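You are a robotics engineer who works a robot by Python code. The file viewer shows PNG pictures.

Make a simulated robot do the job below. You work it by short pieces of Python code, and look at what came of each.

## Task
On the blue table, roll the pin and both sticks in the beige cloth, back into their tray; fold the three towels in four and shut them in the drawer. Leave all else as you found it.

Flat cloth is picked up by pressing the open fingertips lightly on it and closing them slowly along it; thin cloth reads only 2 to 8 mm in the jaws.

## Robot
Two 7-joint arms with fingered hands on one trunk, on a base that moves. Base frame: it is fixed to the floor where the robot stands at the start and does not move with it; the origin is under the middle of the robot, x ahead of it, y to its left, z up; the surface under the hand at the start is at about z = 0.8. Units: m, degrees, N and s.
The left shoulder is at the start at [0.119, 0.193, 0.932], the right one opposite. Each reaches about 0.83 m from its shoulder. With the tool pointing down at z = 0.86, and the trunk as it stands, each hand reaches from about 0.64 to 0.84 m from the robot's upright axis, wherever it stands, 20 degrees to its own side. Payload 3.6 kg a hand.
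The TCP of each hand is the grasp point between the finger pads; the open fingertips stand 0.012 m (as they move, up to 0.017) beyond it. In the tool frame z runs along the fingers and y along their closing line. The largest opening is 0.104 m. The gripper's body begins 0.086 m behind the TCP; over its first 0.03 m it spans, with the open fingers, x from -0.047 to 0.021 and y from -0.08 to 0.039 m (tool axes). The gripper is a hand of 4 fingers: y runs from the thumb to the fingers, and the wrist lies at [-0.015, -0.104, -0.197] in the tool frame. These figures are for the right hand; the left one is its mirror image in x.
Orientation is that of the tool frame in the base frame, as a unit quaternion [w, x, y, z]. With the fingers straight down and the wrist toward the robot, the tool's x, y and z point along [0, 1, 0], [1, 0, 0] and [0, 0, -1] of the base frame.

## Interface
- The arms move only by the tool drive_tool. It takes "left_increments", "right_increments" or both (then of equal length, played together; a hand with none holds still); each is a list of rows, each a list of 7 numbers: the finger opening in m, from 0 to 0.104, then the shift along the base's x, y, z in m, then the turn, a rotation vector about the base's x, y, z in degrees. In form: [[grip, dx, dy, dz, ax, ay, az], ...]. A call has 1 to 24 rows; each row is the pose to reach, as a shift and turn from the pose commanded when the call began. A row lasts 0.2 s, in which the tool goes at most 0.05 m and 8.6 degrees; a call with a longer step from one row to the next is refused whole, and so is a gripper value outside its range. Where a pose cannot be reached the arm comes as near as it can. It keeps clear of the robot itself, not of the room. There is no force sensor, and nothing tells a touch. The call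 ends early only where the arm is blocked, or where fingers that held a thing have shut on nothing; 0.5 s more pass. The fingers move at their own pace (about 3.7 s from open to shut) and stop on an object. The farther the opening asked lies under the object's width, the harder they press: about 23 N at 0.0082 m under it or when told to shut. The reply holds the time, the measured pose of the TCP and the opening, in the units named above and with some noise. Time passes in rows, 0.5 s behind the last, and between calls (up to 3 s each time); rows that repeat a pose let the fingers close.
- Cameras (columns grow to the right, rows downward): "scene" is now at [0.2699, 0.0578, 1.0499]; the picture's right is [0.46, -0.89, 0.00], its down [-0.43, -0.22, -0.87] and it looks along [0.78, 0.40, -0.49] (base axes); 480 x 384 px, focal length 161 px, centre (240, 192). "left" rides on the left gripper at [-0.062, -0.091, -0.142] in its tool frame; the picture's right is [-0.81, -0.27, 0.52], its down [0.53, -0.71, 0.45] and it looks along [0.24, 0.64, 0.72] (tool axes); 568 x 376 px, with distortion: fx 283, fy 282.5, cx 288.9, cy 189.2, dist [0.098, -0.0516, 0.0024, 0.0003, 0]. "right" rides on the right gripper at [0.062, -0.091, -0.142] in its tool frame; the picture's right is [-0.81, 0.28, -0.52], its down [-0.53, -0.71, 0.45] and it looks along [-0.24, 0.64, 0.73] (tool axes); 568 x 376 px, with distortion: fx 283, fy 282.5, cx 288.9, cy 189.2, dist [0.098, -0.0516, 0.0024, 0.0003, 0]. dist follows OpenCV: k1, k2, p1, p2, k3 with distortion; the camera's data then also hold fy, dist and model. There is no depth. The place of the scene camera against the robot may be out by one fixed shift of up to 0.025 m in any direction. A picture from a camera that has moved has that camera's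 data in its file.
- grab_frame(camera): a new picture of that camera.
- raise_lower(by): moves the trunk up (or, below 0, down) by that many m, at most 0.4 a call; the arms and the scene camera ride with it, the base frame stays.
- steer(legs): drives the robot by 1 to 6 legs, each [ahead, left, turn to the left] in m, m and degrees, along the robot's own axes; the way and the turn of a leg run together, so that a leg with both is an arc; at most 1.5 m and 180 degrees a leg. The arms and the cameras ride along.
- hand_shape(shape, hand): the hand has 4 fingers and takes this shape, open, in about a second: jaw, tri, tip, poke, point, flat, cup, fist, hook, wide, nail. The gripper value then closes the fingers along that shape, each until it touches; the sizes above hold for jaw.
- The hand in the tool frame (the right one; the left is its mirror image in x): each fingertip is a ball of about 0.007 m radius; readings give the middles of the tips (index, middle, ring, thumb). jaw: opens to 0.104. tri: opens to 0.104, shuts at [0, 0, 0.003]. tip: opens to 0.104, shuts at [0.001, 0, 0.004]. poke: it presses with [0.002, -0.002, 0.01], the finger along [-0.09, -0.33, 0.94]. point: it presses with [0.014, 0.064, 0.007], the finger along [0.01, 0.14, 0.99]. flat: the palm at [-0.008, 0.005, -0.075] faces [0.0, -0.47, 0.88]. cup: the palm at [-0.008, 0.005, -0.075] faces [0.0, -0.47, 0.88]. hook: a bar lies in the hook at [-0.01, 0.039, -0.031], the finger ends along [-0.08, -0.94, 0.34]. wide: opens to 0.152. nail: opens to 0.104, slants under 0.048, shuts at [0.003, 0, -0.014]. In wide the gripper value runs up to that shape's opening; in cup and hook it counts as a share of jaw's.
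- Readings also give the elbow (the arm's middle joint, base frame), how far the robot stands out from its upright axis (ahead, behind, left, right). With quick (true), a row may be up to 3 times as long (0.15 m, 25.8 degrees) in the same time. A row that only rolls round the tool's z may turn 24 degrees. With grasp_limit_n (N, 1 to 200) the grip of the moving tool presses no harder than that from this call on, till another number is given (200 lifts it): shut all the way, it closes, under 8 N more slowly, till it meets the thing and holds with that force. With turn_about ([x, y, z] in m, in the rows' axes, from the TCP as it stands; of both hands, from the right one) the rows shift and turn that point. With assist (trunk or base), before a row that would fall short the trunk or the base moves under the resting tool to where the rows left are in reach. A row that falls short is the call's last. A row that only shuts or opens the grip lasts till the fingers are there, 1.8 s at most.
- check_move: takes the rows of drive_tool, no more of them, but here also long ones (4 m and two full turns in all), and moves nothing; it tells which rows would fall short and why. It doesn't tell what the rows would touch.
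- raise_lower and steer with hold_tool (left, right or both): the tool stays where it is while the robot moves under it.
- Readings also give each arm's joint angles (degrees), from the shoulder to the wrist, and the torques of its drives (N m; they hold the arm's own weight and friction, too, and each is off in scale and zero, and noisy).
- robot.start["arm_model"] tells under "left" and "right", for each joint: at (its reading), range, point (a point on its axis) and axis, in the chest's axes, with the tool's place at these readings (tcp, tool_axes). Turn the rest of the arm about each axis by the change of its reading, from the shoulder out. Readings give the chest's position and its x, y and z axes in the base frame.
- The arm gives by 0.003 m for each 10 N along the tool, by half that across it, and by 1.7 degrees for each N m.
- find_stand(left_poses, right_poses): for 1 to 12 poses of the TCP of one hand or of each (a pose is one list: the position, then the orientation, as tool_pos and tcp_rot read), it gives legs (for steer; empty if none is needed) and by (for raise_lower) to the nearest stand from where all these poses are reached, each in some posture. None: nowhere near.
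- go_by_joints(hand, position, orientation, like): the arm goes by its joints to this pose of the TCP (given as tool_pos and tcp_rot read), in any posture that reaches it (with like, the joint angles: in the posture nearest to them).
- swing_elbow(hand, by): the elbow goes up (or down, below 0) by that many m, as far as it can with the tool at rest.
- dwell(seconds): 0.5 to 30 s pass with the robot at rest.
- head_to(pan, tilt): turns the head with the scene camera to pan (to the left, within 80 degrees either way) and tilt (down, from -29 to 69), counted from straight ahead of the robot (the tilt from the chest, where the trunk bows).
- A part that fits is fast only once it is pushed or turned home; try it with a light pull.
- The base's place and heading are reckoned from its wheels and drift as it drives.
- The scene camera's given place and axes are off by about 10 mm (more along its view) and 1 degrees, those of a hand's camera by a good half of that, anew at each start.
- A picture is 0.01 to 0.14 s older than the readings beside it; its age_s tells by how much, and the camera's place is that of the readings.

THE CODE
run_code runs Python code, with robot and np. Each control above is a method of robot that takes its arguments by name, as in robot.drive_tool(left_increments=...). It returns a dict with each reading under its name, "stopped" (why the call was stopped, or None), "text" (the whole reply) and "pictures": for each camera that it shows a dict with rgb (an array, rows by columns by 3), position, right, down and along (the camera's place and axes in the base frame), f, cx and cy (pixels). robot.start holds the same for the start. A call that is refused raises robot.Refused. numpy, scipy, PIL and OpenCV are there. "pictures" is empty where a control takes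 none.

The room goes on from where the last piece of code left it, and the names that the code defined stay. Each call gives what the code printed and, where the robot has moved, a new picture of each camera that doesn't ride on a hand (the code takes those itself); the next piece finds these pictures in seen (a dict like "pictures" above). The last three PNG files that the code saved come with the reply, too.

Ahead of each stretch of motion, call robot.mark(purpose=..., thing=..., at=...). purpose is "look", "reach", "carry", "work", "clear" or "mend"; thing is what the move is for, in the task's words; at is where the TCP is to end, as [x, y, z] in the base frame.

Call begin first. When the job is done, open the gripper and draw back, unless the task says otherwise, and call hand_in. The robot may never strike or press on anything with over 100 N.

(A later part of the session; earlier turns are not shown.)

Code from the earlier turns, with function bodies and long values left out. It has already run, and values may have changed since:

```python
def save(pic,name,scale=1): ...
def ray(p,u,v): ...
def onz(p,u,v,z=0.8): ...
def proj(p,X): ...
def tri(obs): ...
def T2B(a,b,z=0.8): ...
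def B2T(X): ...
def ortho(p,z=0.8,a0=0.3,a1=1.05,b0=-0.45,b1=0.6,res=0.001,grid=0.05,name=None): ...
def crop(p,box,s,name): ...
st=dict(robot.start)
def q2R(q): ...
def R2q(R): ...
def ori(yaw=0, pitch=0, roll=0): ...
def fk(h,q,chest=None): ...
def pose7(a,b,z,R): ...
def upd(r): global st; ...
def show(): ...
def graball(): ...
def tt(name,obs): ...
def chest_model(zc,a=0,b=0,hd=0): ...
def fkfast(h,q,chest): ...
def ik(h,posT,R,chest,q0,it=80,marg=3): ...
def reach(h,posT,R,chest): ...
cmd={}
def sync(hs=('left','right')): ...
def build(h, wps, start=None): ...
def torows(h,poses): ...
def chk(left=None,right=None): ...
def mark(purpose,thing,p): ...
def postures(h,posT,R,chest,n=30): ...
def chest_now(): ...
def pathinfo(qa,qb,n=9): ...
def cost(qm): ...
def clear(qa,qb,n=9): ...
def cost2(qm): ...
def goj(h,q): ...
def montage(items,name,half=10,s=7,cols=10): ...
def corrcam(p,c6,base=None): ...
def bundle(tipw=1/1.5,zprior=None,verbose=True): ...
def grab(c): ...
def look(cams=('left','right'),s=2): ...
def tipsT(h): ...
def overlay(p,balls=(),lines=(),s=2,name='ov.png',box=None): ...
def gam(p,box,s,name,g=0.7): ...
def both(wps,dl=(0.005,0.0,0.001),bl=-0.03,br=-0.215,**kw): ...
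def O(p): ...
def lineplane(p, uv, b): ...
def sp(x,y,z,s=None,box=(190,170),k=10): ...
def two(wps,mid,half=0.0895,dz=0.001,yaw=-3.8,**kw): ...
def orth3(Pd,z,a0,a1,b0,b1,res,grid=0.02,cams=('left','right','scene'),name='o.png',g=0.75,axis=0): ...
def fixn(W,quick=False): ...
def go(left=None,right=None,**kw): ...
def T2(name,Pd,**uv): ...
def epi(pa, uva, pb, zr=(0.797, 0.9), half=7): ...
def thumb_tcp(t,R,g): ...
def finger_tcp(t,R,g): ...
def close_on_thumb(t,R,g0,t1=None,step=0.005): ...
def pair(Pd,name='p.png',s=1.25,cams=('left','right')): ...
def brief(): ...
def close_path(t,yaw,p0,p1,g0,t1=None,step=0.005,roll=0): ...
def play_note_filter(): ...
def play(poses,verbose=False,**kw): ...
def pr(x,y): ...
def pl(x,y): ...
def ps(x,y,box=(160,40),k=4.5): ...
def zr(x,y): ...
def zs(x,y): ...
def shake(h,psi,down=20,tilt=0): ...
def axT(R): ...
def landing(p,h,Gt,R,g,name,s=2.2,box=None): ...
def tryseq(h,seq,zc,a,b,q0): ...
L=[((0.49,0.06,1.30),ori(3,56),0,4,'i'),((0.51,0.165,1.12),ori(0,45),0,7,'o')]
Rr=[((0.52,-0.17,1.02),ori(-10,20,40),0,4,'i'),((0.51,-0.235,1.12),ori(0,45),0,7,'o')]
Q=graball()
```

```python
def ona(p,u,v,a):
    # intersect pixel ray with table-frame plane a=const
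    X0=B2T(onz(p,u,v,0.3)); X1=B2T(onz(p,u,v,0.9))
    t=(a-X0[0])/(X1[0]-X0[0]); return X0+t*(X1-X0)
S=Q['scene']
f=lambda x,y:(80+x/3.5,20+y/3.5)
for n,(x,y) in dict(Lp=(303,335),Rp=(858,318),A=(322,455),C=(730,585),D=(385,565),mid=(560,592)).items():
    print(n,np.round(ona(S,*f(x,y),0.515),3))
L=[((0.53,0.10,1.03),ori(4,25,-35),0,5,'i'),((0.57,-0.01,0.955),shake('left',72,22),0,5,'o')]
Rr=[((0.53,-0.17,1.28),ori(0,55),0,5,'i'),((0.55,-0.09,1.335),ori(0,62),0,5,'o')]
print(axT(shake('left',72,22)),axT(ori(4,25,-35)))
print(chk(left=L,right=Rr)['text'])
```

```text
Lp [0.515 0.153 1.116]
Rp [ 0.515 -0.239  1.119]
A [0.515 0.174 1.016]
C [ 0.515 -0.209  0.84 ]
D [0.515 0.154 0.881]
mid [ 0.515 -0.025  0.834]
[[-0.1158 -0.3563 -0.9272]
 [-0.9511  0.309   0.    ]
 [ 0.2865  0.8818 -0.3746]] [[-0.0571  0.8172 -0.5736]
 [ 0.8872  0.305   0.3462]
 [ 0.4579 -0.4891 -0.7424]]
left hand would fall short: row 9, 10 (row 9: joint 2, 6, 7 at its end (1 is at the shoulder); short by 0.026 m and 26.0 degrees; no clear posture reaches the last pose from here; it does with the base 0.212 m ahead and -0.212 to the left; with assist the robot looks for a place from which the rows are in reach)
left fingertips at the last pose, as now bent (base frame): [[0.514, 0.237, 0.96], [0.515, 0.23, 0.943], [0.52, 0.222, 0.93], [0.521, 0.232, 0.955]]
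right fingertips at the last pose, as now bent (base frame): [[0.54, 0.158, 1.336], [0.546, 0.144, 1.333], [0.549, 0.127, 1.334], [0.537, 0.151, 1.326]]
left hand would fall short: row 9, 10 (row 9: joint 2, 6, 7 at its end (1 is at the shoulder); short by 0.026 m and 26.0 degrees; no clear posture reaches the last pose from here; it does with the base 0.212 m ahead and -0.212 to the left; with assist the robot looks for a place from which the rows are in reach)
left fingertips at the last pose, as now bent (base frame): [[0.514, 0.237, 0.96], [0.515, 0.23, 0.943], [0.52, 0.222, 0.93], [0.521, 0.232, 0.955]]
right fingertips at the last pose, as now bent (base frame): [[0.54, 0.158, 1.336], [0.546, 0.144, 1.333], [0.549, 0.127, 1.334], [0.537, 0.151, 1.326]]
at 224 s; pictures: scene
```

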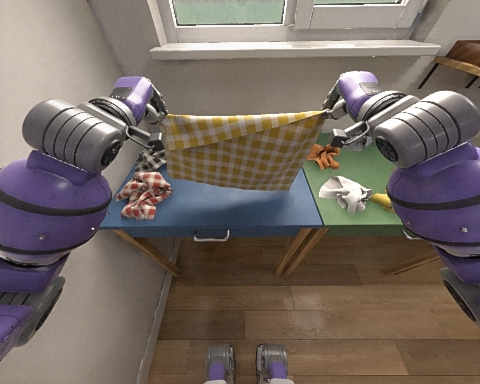

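```python
print([ (j['range']) for j in robot.start['arm_model']['left']['joints']] if 'joints' in robot.start['arm_model']['left'] else robot.start['arm_model']['left'])
ch=chest_now(); q0=np.array([37.6, 11.6, -17.8, 96.7, 37.2, -35.9, 54.7])
for p in [(0.52,-0.02,0.93),(0.48,-0.04,0.93),(0.56,-0.01,0.95),(0.52,-0.08,0.93)]:
    for psi,dn in [(72,22),(60,22),(50,22),(60,35),(45,35)]:
        q,e,el=ik('left',p,shake('left',psi,dn),ch,q0)
        print(p,psi,dn,'%.3f'%e,np.round(q),np.round(el,2))
```

```text
{'at': [-27.44, 69.9, 114.64, 114.56, 98.96, -96.27, 5.92], 'range': [[-66.0, 170.0], [-23.0, 147.0], [-147.0, 147.0], [2.0, 144.0], [-164.0, 164.0], [-115.0, 115.0], [-172.0, 172.0]], 'point': [[0.02, 0.1246, 0.0], [0.02, 0.1926, 0.0], [0.0052, 0.2805, -0.0286], [-0.0287, 0.4947, -0.0675], [-0.0246, 0.5136, 0.0272], [-0.0076, 0.4928, 0.2212], [0.0463, 0.4928, 0.2104]], 'axis': [[0.0, -1.0, 0.0], [0.8875, 0.0, -0.4607], [0.1583, -0.9391, 0.305], [0.9871, 0.1433, -0.0712], [-0.0869, 0.1062, -0.9905], [-0.0211, -0.9943, -0.1048], [-0.9805, 0.0001, 0.1963]], 'slides': [False, False, False, False, False, False, False], 'tcp': [0.2015, 0.4779, 0.1433], 'tool_axes': [[0.0008, 1.0, 0.0036], [0.7469, -0.003, 0.6649], [0.665, 0.0021, -0.7469]]}
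(0.52, -0.02, 0.93) 72 22 0.173 [  60.  -20.  -26.   56.  -68. -112.  169.] [0.19 0.04 1.  ]
(0.52, -0.02, 0.93) 60 22 0.131 [  60.  -20.  -31.   56.  -66. -112.  169.] [0.19 0.04 1.  ]
(0.52, -0.02, 0.93) 50 22 0.096 [  60.  -20.  -36.   56.  -64. -112.  169.] [0.19 0.03 1.  ]
(0.52, -0.02, 0.93) 60 35 0.127 [  68.  -20.  -28.   50.  -51. -112.  169.] [0.22 0.04 1.02]
(0.52, -0.02, 0.93) 45 35 0.078 [  68.  -20.  -37.   49.  -47. -112.  169.] [0.21 0.03 1.02]
(0.48, -0.04, 0.93) 72 22 0.184 [  51.  -20.  -29.   66.  -74. -112.  169.] [0.15 0.04 0.97]
(0.48, -0.04, 0.93) 60 22 0.142 [  51.  -20.  -34.   65.  -72. -112.  169.] [0.15 0.03 0.97]
(0.48, -0.04, 0.93) 50 22 0.107 [  52.  -20.  -38.   64.  -70. -112.  169.] [0.15 0.03 0.97]
(0.48, -0.04, 0.93) 60 35 0.143 [  56.  -20.  -31.   63.  -58. -112.  169.] [0.17 0.04 0.99]
(0.48, -0.04, 0.93) 45 35 0.096 [  56.  -20.  -38.   62.  -57. -112.  168.] [0.17 0.03 0.99]
(0.56, -0.01, 0.95) 72 22 0.169 [  70.  -20.  -24.   47.  -63. -112.  169.] [0.22 0.04 1.03]
(0.56, -0.01, 0.95) 60 22 0.127 [  70.  -20.  -31.   47.  -60. -112.  169.] [0.22 0.04 1.03]
(0.56, -0.01, 0.95) 50 22 0.093 [  70.  -20.  -36.   47.  -57. -112.  169.] [0.22 0.03 1.03]
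(0.56, -0.01, 0.95) 60 35 0.119 [  79.  -20.  -29.   38.  -42. -112.  169.] [0.25 0.04 1.07]
(0.56, -0.01, 0.95) 45 35 0.070 [  78.  -20.  -39.   39.  -37. -112.  169.] [0.25 0.03 1.07]
(0.52, -0.08, 0.93) 72 22 0.208 [  59.  -20.  -33.   58.  -64. -112.  169.] [0.19 0.04 1.  ]
(0.52, -0.08, 0.93) 60 22 0.167 [  60.  -20.  -39.   58.  -61. -112.  169.] [0.18 0.03 1.  ]
(0.52, -0.08, 0.93) 50 22 0.132 [  60.  -20.  -43.   57.  -58. -112.  169.] [0.19 0.03 1.  ]
(0.52, -0.08, 0.93) 60 35 0.161 [  67.  -20.  -36.   53.  -44. -112.  169.] [0.21 0.03 1.02]
(0.52, -0.08, 0.93) 45 35 0.111 [  68.  -20.  -44.   52.  -40. -112.  169.] [0.21 0.03 1.02]
at 224 s; pictures: none, as the robot has not moved
```

```python
print(axT(shake('left',-72,22)))
RLs=shake('left',-68,22)
L=[((0.53,0.10,1.03),ori(4,25,-35),0,5,'i'),((0.57,-0.01,0.955),RLs,0,5,'o')]
print(chk(left=L,right=Rr)['text'])
for p in [(0.52,-0.02,0.93),(0.57,-0.01,0.955),(0.6,-0.06,0.92)]:
        q,e,el=ik('left',p,RLs,ch,q0)
        print(p,'%.3f'%e,np.round(q),np.round(el,2))
```

```text
[[-0.1158  0.3563 -0.9272]
 [ 0.9511  0.309   0.    ]
 [ 0.2865 -0.8818 -0.3746]]
every row is in reach
left fingertips at the last pose, as now bent (base frame): [[0.53, 0.234, 0.96], [0.525, 0.238, 0.943], [0.516, 0.241, 0.93], [0.521, 0.232, 0.955]]
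right fingertips at the last pose, as now bent (base frame): [[0.54, 0.158, 1.336], [0.546, 0.144, 1.333], [0.549, 0.127, 1.334], [0.537, 0.151, 1.326]]
every row is in reach
left fingertips at the last pose, as now bent (base frame): [[0.53, 0.234, 0.96], [0.525, 0.238, 0.943], [0.516, 0.241, 0.93], [0.521, 0.232, 0.955]]
right fingertips at the last pose, as now bent (base frame): [[0.54, 0.158, 1.336], [0.546, 0.144, 1.333], [0.549, 0.127, 1.334], [0.537, 0.151, 1.326]]
(0.52, -0.02, 0.93) 0.000 [ 35.   8. -15. 102.  29. -39.  59.] [0.08 0.19 0.92]
(0.57, -0.01, 0.955) 0.000 [ 45.   9. -15.  94.  33. -41.  58.] [0.13 0.2  0.94]
(0.6, -0.06, 0.92) 0.000 [ 50.   2. -18.  79.  30. -32.  55.] [0.16 0.16 0.95]
at 224 s; pictures: scene
```

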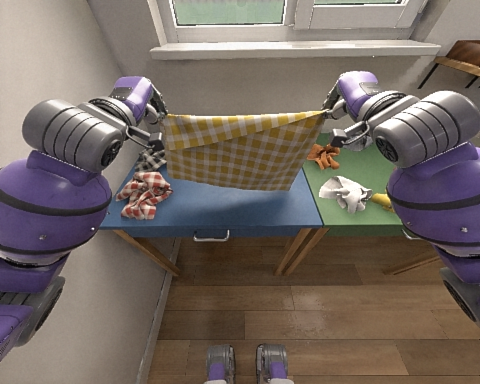

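```python
mark('mend','yellow towel',(0.55,0.05,0.93))
go(left=L,right=Rr)
Q=graball(); pair(Q); gam(Q['scene'],(140,0,380,250),4,'s.png',0.85); brief()
```

```text
left [ 0.5699 -0.0099  0.9548] gap 0.0035 err [-0.1  0.1 -0.2] elb [0.14 0.21 0.94]
right [ 0.5501 -0.0901  1.334 ] gap 0.0 err [ 0.1 -0.1 -1. ] elb [ 0.29 -0.28  1.11]
at 228 s; pictures: scene, p.png, s.png
```

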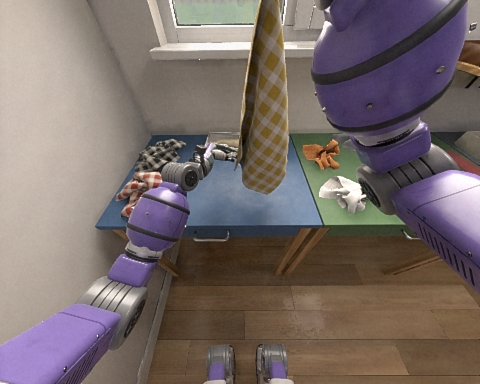

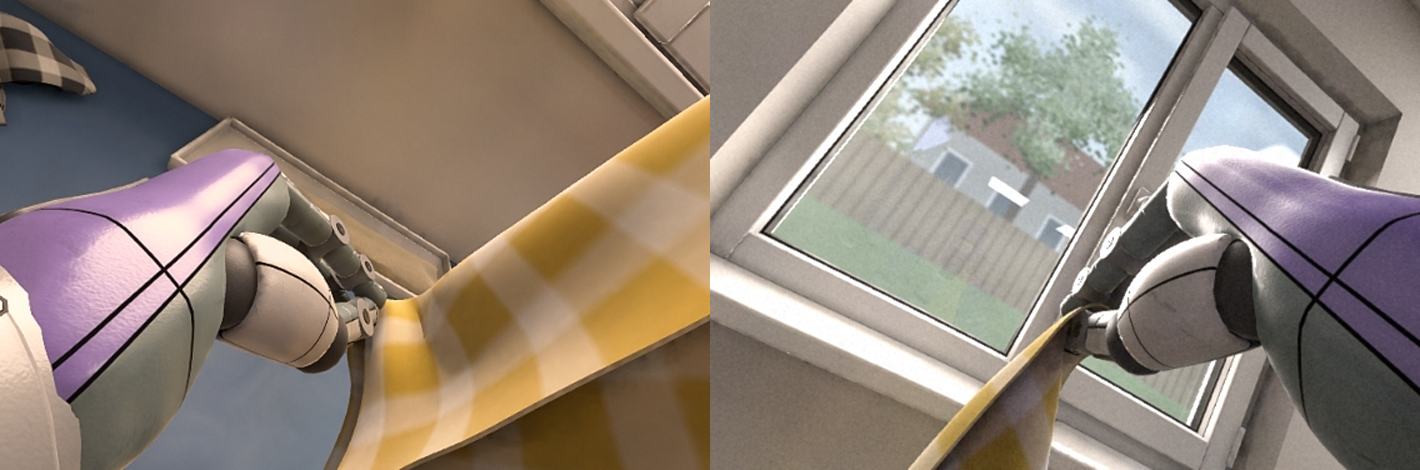

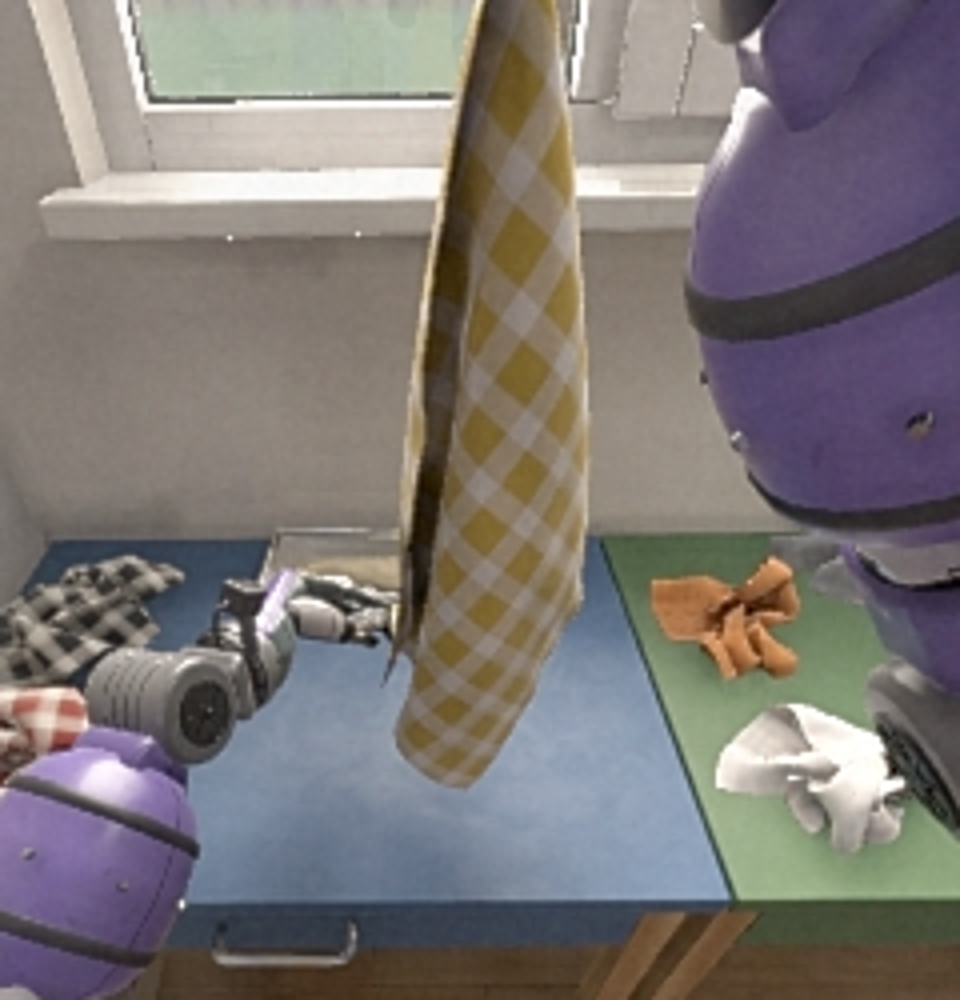

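```python
go(left=[((0.567,0.0,0.953),None,0.02,3),((0.55,0.045,0.935),None,0.05,6,'o')])
upd(robot.dwell(seconds=1.5))
Q=graball(); gam(Q['left'],(150,60,568,376),2.6,'l.png',0.75); gam(Q['scene'],(190,100,310,210),8,'s.png',0.85); brief()
```

```text
left [0.5505 0.0446 0.9351] gap 0.0496 err [ 0.5 -0.4  0.1] elb [0.11 0.26 0.94]
right [ 0.5506 -0.0897  1.3343] gap 0.0 err [ 0.6  0.3 -0.7] elb [ 0.29 -0.28  1.11]
at 236 s; pictures: scene, l.png, s.png
```

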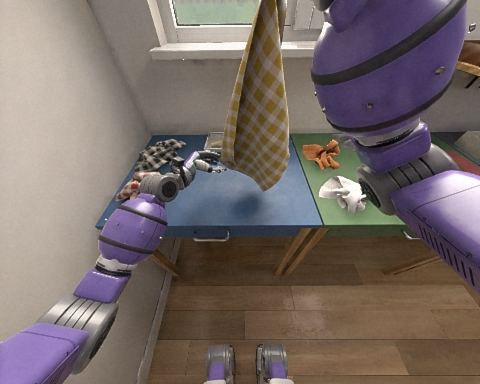

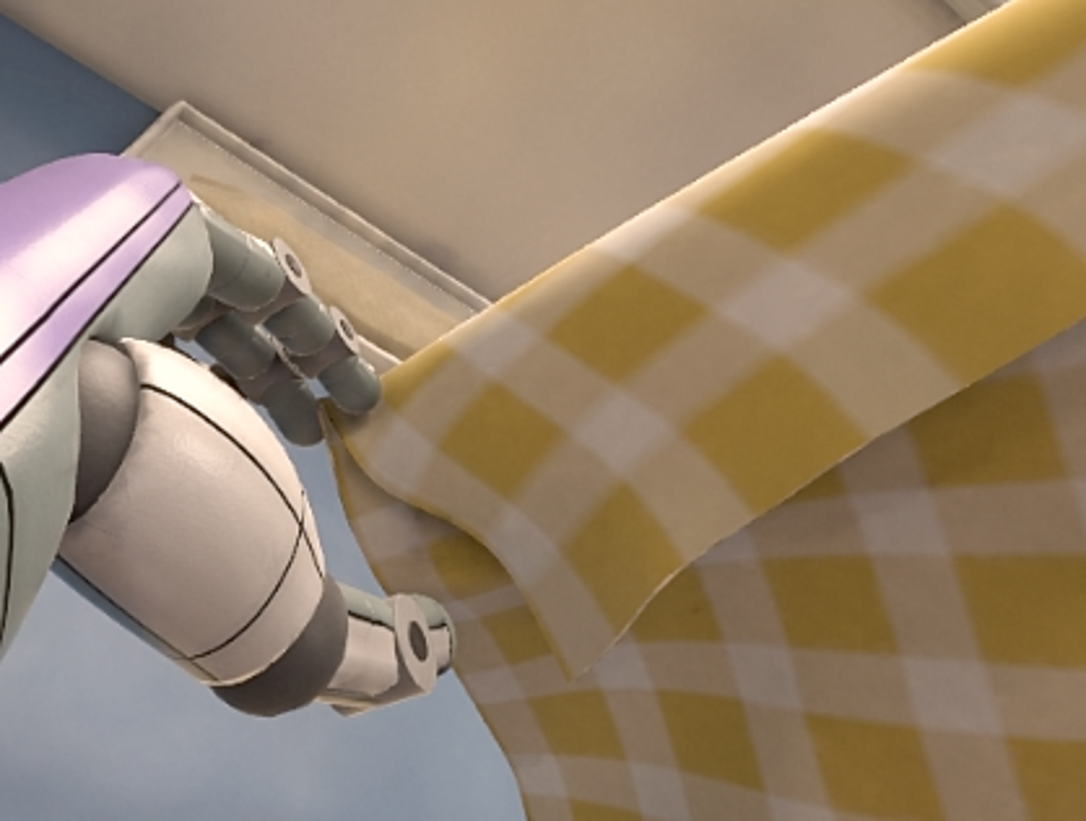

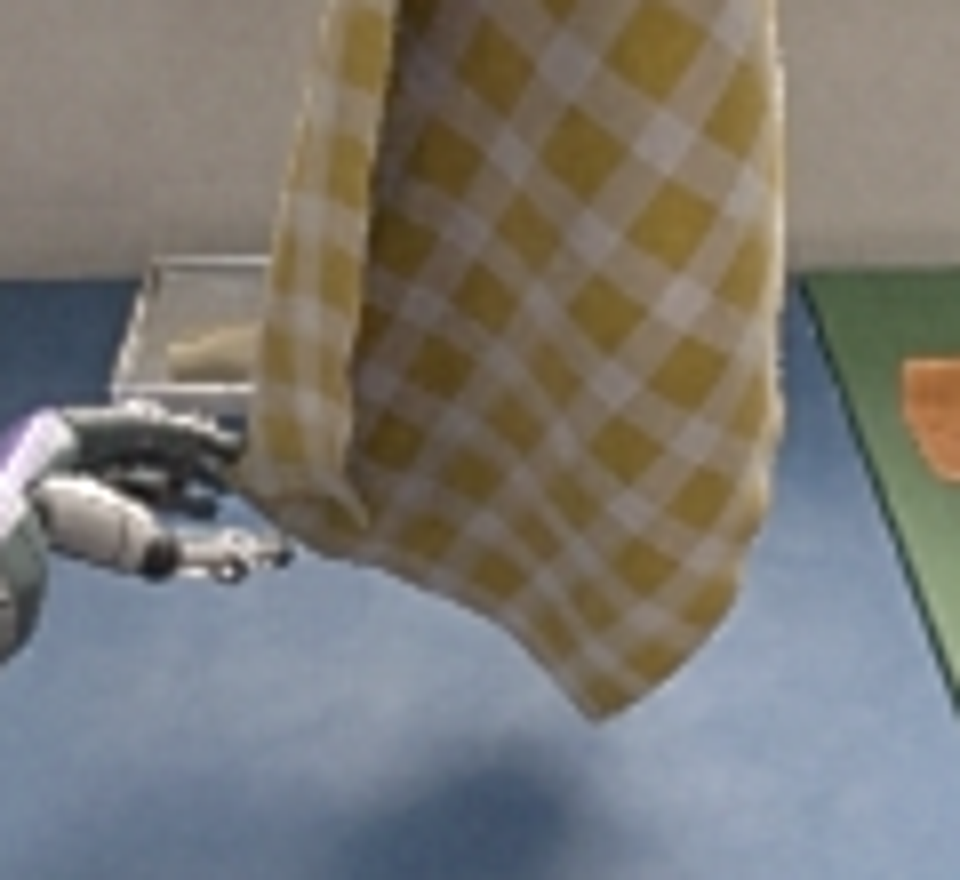

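```python
Q=graball(); gam(Q['left'],(235,165,335,265),10,'l.png',0.6); gam(Q['scene'],(200,140,250,180),18,'s.png',0.7)
print(tipsT('left')); print(st['left_joint torques'],st['right_joint torques'])
```

```text
[[0.5824 0.0499 0.9395]
 [0.5802 0.0564 0.9243]
 [0.5765 0.0664 0.9104]
 [0.5213 0.0298 0.9333]]
[9.25, 4.5, 4.84, 7.69, -0.01, 0.7, -0.04] [15.39, -0.29, 4.11, 1.99, -0.98, 1.25, 0.13]
at 239 s; pictures: l.png, s.png
```

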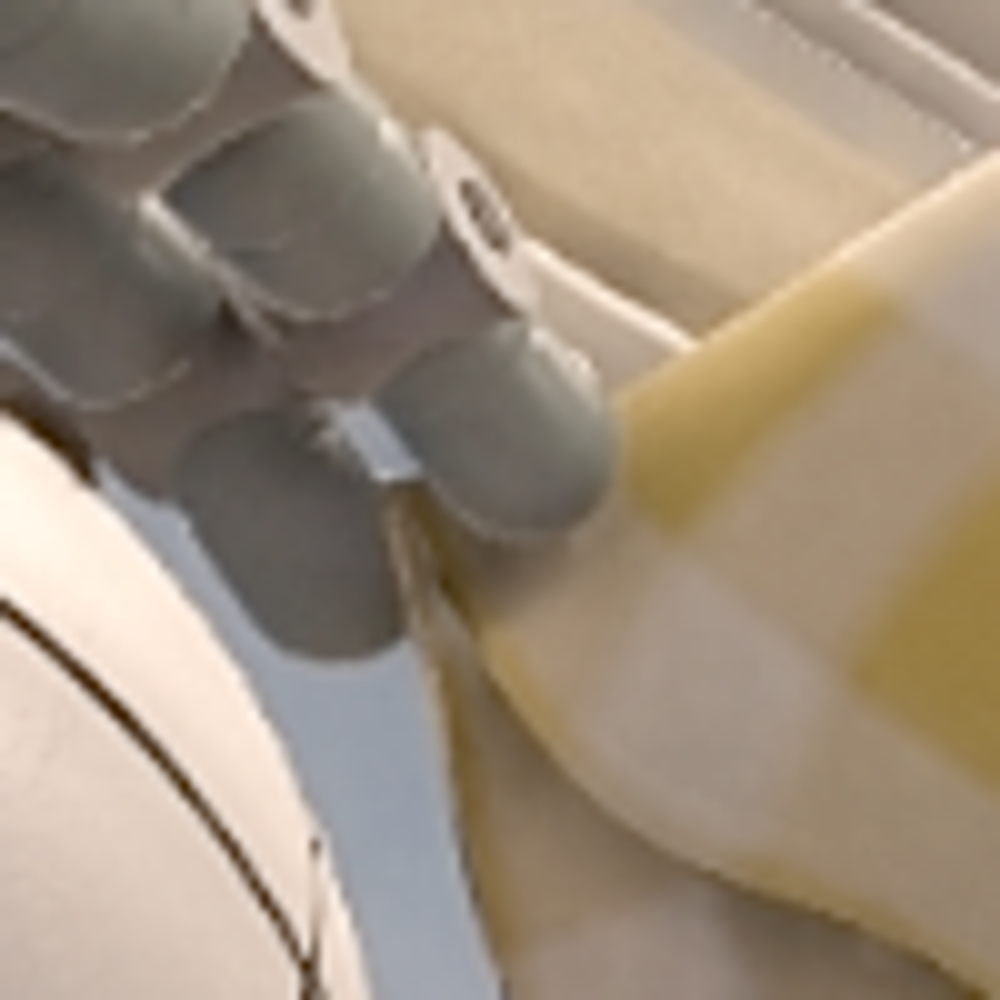

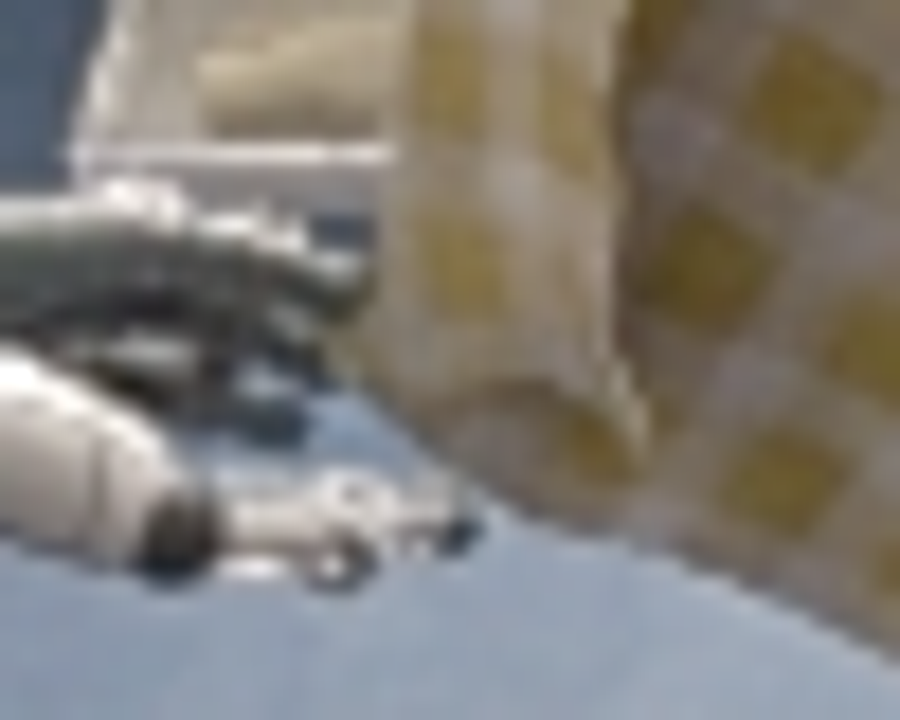

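```python
upd(robot.hand_shape(shape='tip',hand='left')); cmd['left'][2]=0.104
upd(robot.dwell(seconds=1.5))
Q=graball(); gam(Q['left'],(150,60,568,376),2.6,'l.png',0.75); gam(Q['scene'],(190,100,310,210),8,'s.png',0.85); brief(); print(tipsT('left'))
```

```text
left [0.5506 0.0448 0.9346] gap 0.0909 err [ 0.6 -0.2 -0.4] elb [0.11 0.26 0.94]
right [ 0.5502 -0.0897  1.3347] gap 0.0 err [ 0.2  0.3 -0.3] elb [ 0.29 -0.28  1.11]
[[0.606  0.0651 0.9353]
 [0.53   0.0872 0.9435]
 [0.5209 0.0982 0.9316]
 [0.4966 0.0215 0.9337]]
at 245 s; pictures: scene, l.png, s.png
```

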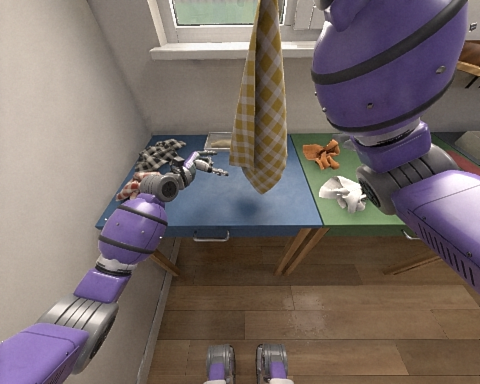

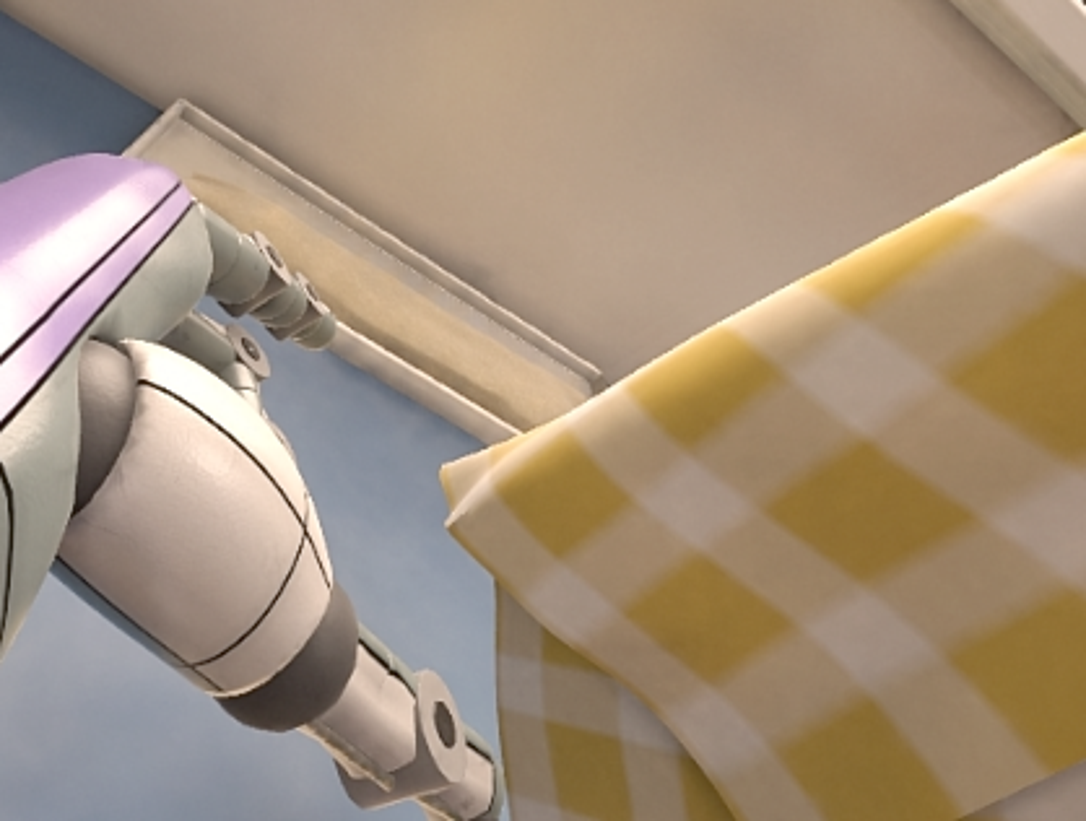

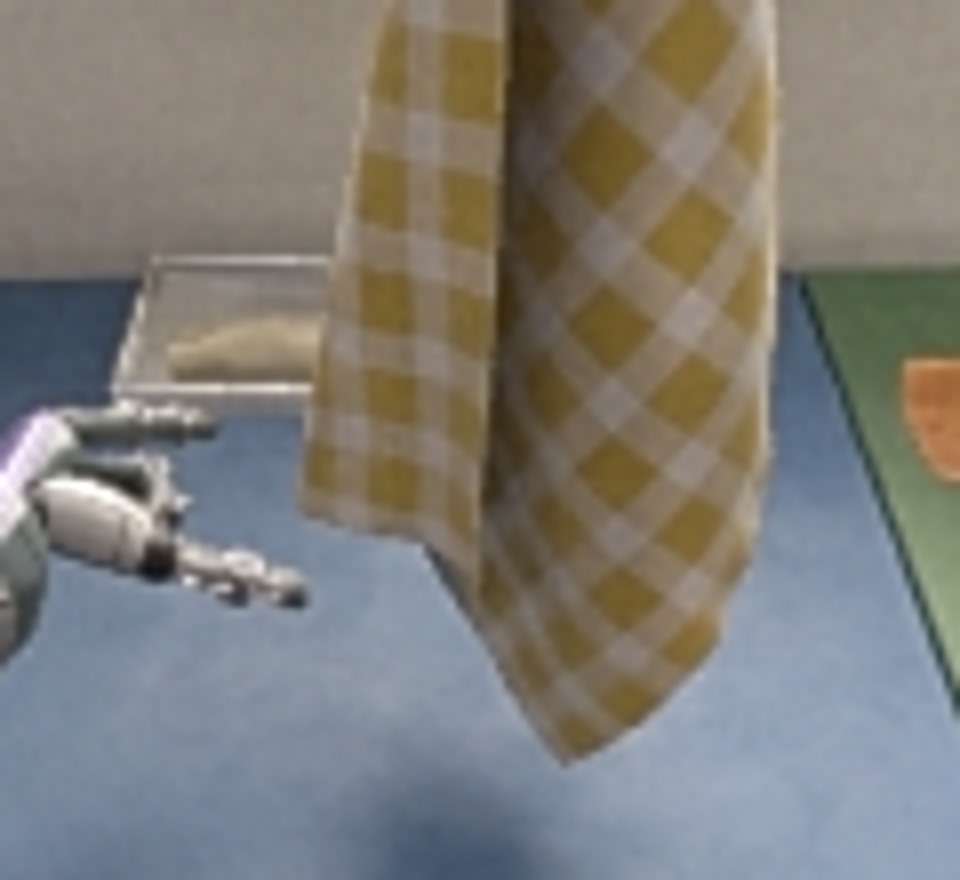

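```python
Q=graball(); gam(Q['left'],(0,0,568,376),2,'l.png',0.75); gam(Q['scene'],(190,100,310,210),8,'s.png',0.85)
```

```text
at 249 s; pictures: l.png, s.png
```

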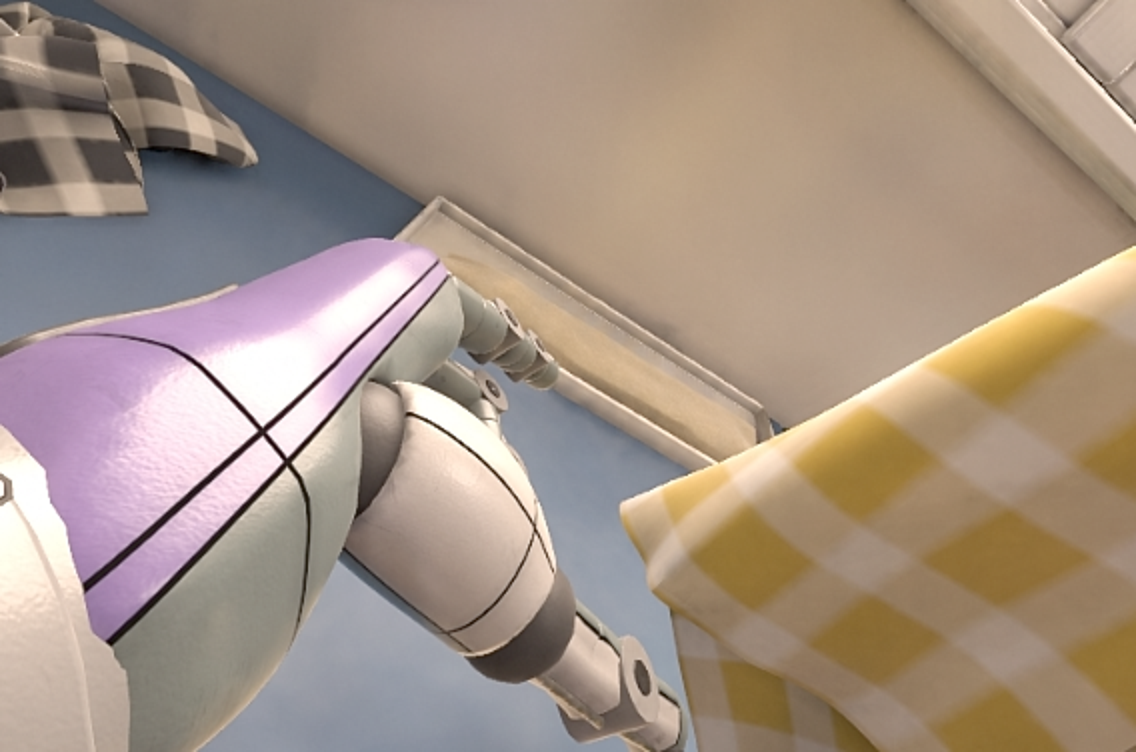

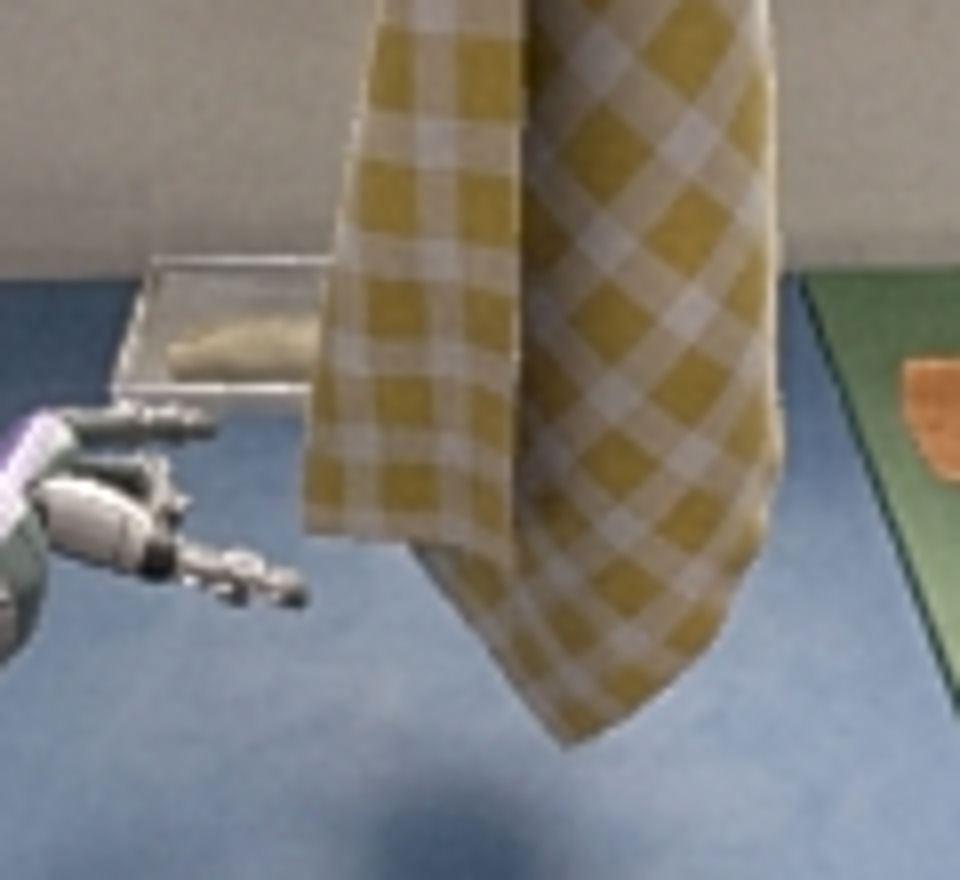

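```python
S=Q['scene'];Lc=Q['left']
f=lambda x,y:(190+x/8,100+y/8)
tt('P',[(S,*f(305,533)),(Lc,652/2,585/2)])
tt('cross1',[(S,*f(360,440)),(Lc,845/2,600/2)])
tt('cross1b',[(S,*f(360,440)),(Lc,765/2,480/2)])
for z in (0.90,0.91,0.92,0.93):
    print(z,'A',np.round(B2T(onz(S,*f(515,575),z)),3), 'P',np.round(B2T(onz(S,*f(305,533),z)),3))
for z in (0.83,0.84,0.85): print('D',np.round(B2T(onz(S,*f(567,745),z)),3))
```

```text
P [0.5392 0.0145 0.9275] [0.001 0.001]
cross1 [ 0.5256 -0.0113  0.9777] [0.0058 0.0058]
cross1b [ 0.5679 -0.0096  0.9592] [0.0047 0.0047]
0.9 A [ 0.538 -0.078  0.9  ] P [0.57  0.018 0.9  ]
0.91 A [ 0.527 -0.077  0.91 ] P [0.558 0.017 0.91 ]
0.92 A [ 0.516 -0.075  0.92 ] P [0.546 0.015 0.92 ]
0.93 A [ 0.506 -0.074  0.93 ] P [0.535 0.014 0.93 ]
D [ 0.496 -0.103  0.83 ]
D [ 0.488 -0.101  0.84 ]
D [ 0.48 -0.1   0.85]
at 249 s; pictures: none, as the robot has not moved
```

```python
ch=chest_now(); qR=np.array(st['right_joint angles']); qL=np.array(st['left_joint angles'])
for p in [(0.55,-0.09,1.335),(0.55,0.0,1.335),(0.62,-0.05,1.335),(0.62,-0.2,1.335)]:
  for pit in (62,45):
    q=qR.copy(); out=[]
    for yaw in (-20,-40,-60,-80,-100):
        q,e,el=ik('right',p,ori(yaw,pit),ch,q); out.append('%d:%.3f'%(yaw,e))
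        if e<0.002: qq=q.copy(); ee=el
    print(p,pit,out,np.round(qq),np.round(ee,2))
for p in [(0.52,-0.05,0.935),(0.55,0.05,0.935),(0.6,0.0,0.935)]:
    q=qL.copy(); out=[]
    for psi in (-50,-30,-15,0,15,30,45):
        q,e,el=ik('left',p,shake('left',psi,22),ch,q); out.append('%d:%.3f'%(psi,e))
        if e<0.002: qq=q.copy(); ee=el
    print(p,out,np.round(qq),np.round(ee,2))
```

```text
(0.55, -0.09, 1.335) 62 ['-20:0.000', '-40:0.000', '-60:0.000', '-80:0.046', '-100:0.102'] [ 105.  -17.  -47.   60.  -62. -112.   49.] [ 0.29 -0.12  1.19]
(0.55, -0.09, 1.335) 45 ['-20:0.000', '-40:0.000', '-60:0.019', '-80:0.073', '-100:0.131'] [ 104.  -12.  -37.   80.  -43. -112.   38.] [ 0.3  -0.14  1.19]
(0.55, 0.0, 1.335) 62 ['-20:0.000', '-40:0.000', '-60:0.044', '-80:0.103', '-100:0.158'] [ 105.  -19.  -52.   68.  -49. -107.   52.] [ 0.29 -0.1   1.19]
(0.55, 0.0, 1.335) 45 ['-20:0.000', '-40:0.008', '-60:0.037', '-80:0.101', '-100:0.165'] [ 106.  -13.  -42.   84.  -24. -106.   43.] [ 0.3  -0.14  1.2 ]
(0.62, -0.05, 1.335) 62 ['-20:0.000', '-40:0.000', '-60:0.026', '-80:0.084', '-100:0.147'] [106. -15. -47.  59. -47. -94.  57.] [ 0.3  -0.13  1.2 ]
(0.62, -0.05, 1.335) 45 ['-20:0.000', '-40:0.000', '-60:0.034', '-80:0.090', '-100:0.154'] [116. -18. -42.  48. -32. -99.  56.] [ 0.29 -0.11  1.25]
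(0.62, -0.2, 1.335) 62 ['-20:0.000', '-40:0.000', '-60:0.000', '-80:0.028', '-100:0.080'] [ 106.   -4.  -44.   58.  -54. -100.   54.] [ 0.31 -0.19  1.19]
(0.62, -0.2, 1.335) 45 ['-20:0.000', '-40:0.000', '-60:0.000', '-80:0.036', '-100:0.090'] [ 116.   -6.  -42.   48.  -37. -106.   56.] [ 0.31 -0.18  1.25]
(0.52, -0.05, 0.935) ['-50:0.000', '-30:0.000', '-15:0.000', '0:0.000', '15:0.000', '30:0.045', '45:0.097'] [  62.  -20.  -53.   56.  -54. -108.  168.] [0.19 0.03 1.  ]
(0.55, 0.05, 0.935) ['-50:0.000', '-30:0.000', '-15:0.000', '0:0.000', '15:0.000', '30:0.001', '45:0.042'] [  65.  -20.  -33.   48.  -65. -106.  169.] [0.2  0.04 1.01]
(0.6, 0.0, 0.935) ['-50:0.000', '-30:0.000', '-15:0.000', '0:0.000', '15:0.002', '30:0.044', '45:0.086'] [ 53. -20. -24.  65. -73. -73. 150.] [0.16 0.04 0.98]
at 249 s; pictures: none, as the robot has not moved
```

```python
upd(robot.hand_shape(shape='jaw',hand='left')); cmd['left'][2]=0.104
L=[((0.475,0.075,0.945),shake('left',-45,22),0.07,4,'i'),((0.455,0.0,0.96),shake('left',0,22),0.04,8,'o')]
Rr=[((0.55,-0.088,1.335),ori(-4,62),0,2,'i'),((0.56,-0.06,1.335),ori(-50,62),0,10,'o')]
mark('mend','yellow towel',(0.455,0.0,0.96))
print(chk(left=L,right=Rr)['text'][:400])
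```

```text
every row is in reach
left fingertips at the last pose, as now bent (base frame): [[0.393, 0.246, 0.964], [0.388, 0.245, 0.948], [0.382, 0.238, 0.934], [0.439, 0.14, 0.959]]
right fingertips at the last pose, as now bent (base frame): [[0.54, 0.185, 1.336], [0.534, 0.171, 1.333], [0.523, 0.158, 1.334], [0.533, 0.183, 1.326]]
every row is in reach
left fingertips at the last pose, as now bent (base frame): [[0.393, 0.246, 0.964], [0.388, 0.245, 0.948], [0.382, 0.238, 0.934], [0.439, 0.14, 0.959]]
right fingertips at the last pose, as now bent (base frame): [[0.54, 0.185, 1.336], [0.534, 0.171, 1.333], [0.523, 0.158, 1.334], [0.533, 0.183, 1.326]]
at 252 s; pictures: scene
```

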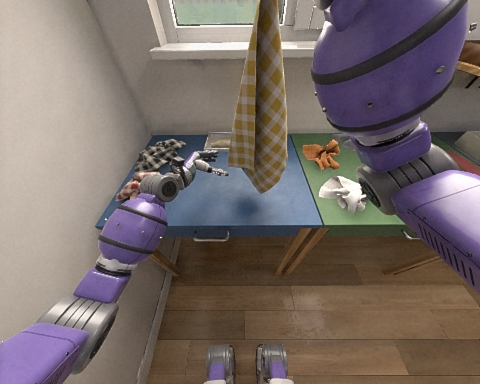

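```python
go(left=L,right=Rr)
upd(robot.dwell(seconds=3))
Q=graball(); gam(Q['left'],(0,0,568,376),2,'l.png',0.75); gam(Q['scene'],(190,100,310,210),8,'s.png',0.85); brief()
```

```text
left [ 0.4552 -0.0001  0.9599] gap 0.0397 err [ 0.2 -0.1 -0.1] elb [0.11 0.12 0.93]
right [ 0.5601 -0.0597  1.3343] gap 0.0 err [ 0.1  0.3 -0.7] elb [ 0.3  -0.15  1.22]
at 262 s; pictures: scene, l.png, s.png
```

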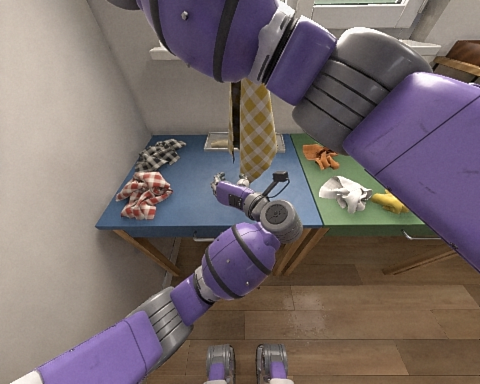

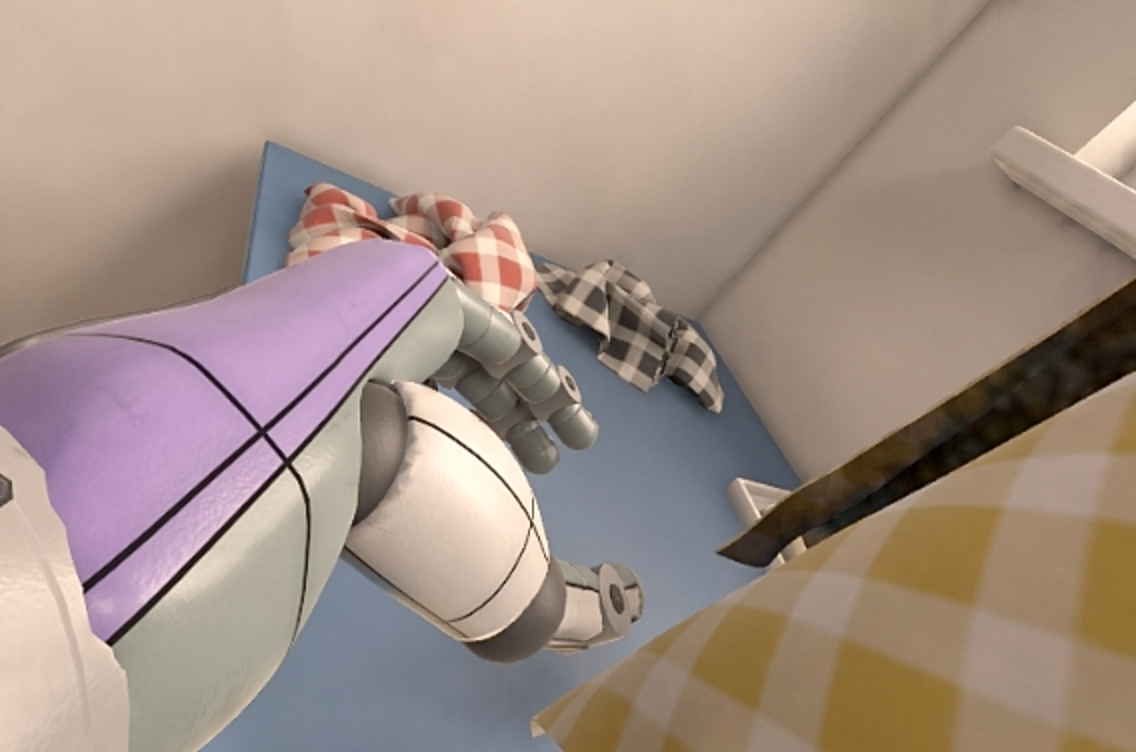

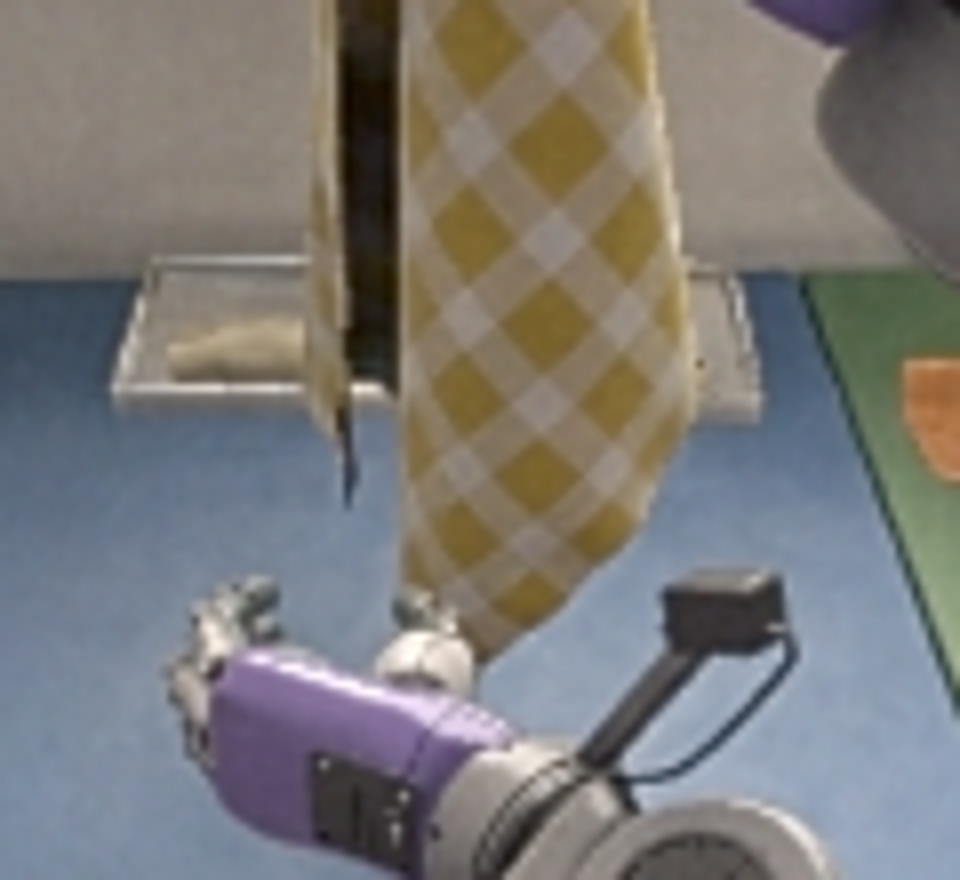

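```python
S=Q['scene'];Lc=Q['left']
tt('A',[(S,*f(347,506)),(Lc,717/2,552/2)])
tt('D',[(S,*f(480,668)),(Lc,533/2,722/2)])
Q2=graball(); gam(Q2['left'],(250,170,470,376),5,'l.png',0.6); gam(Q2['scene'],(210,125,280,195),14,'s.png',0.85)
```

```text
A [ 0.5291 -0.0046  0.9483] [0.0006 0.0006]
D [ 0.4205 -0.0542  0.9643] [0.0003 0.0003]
at 262 s; pictures: l.png, s.png
```

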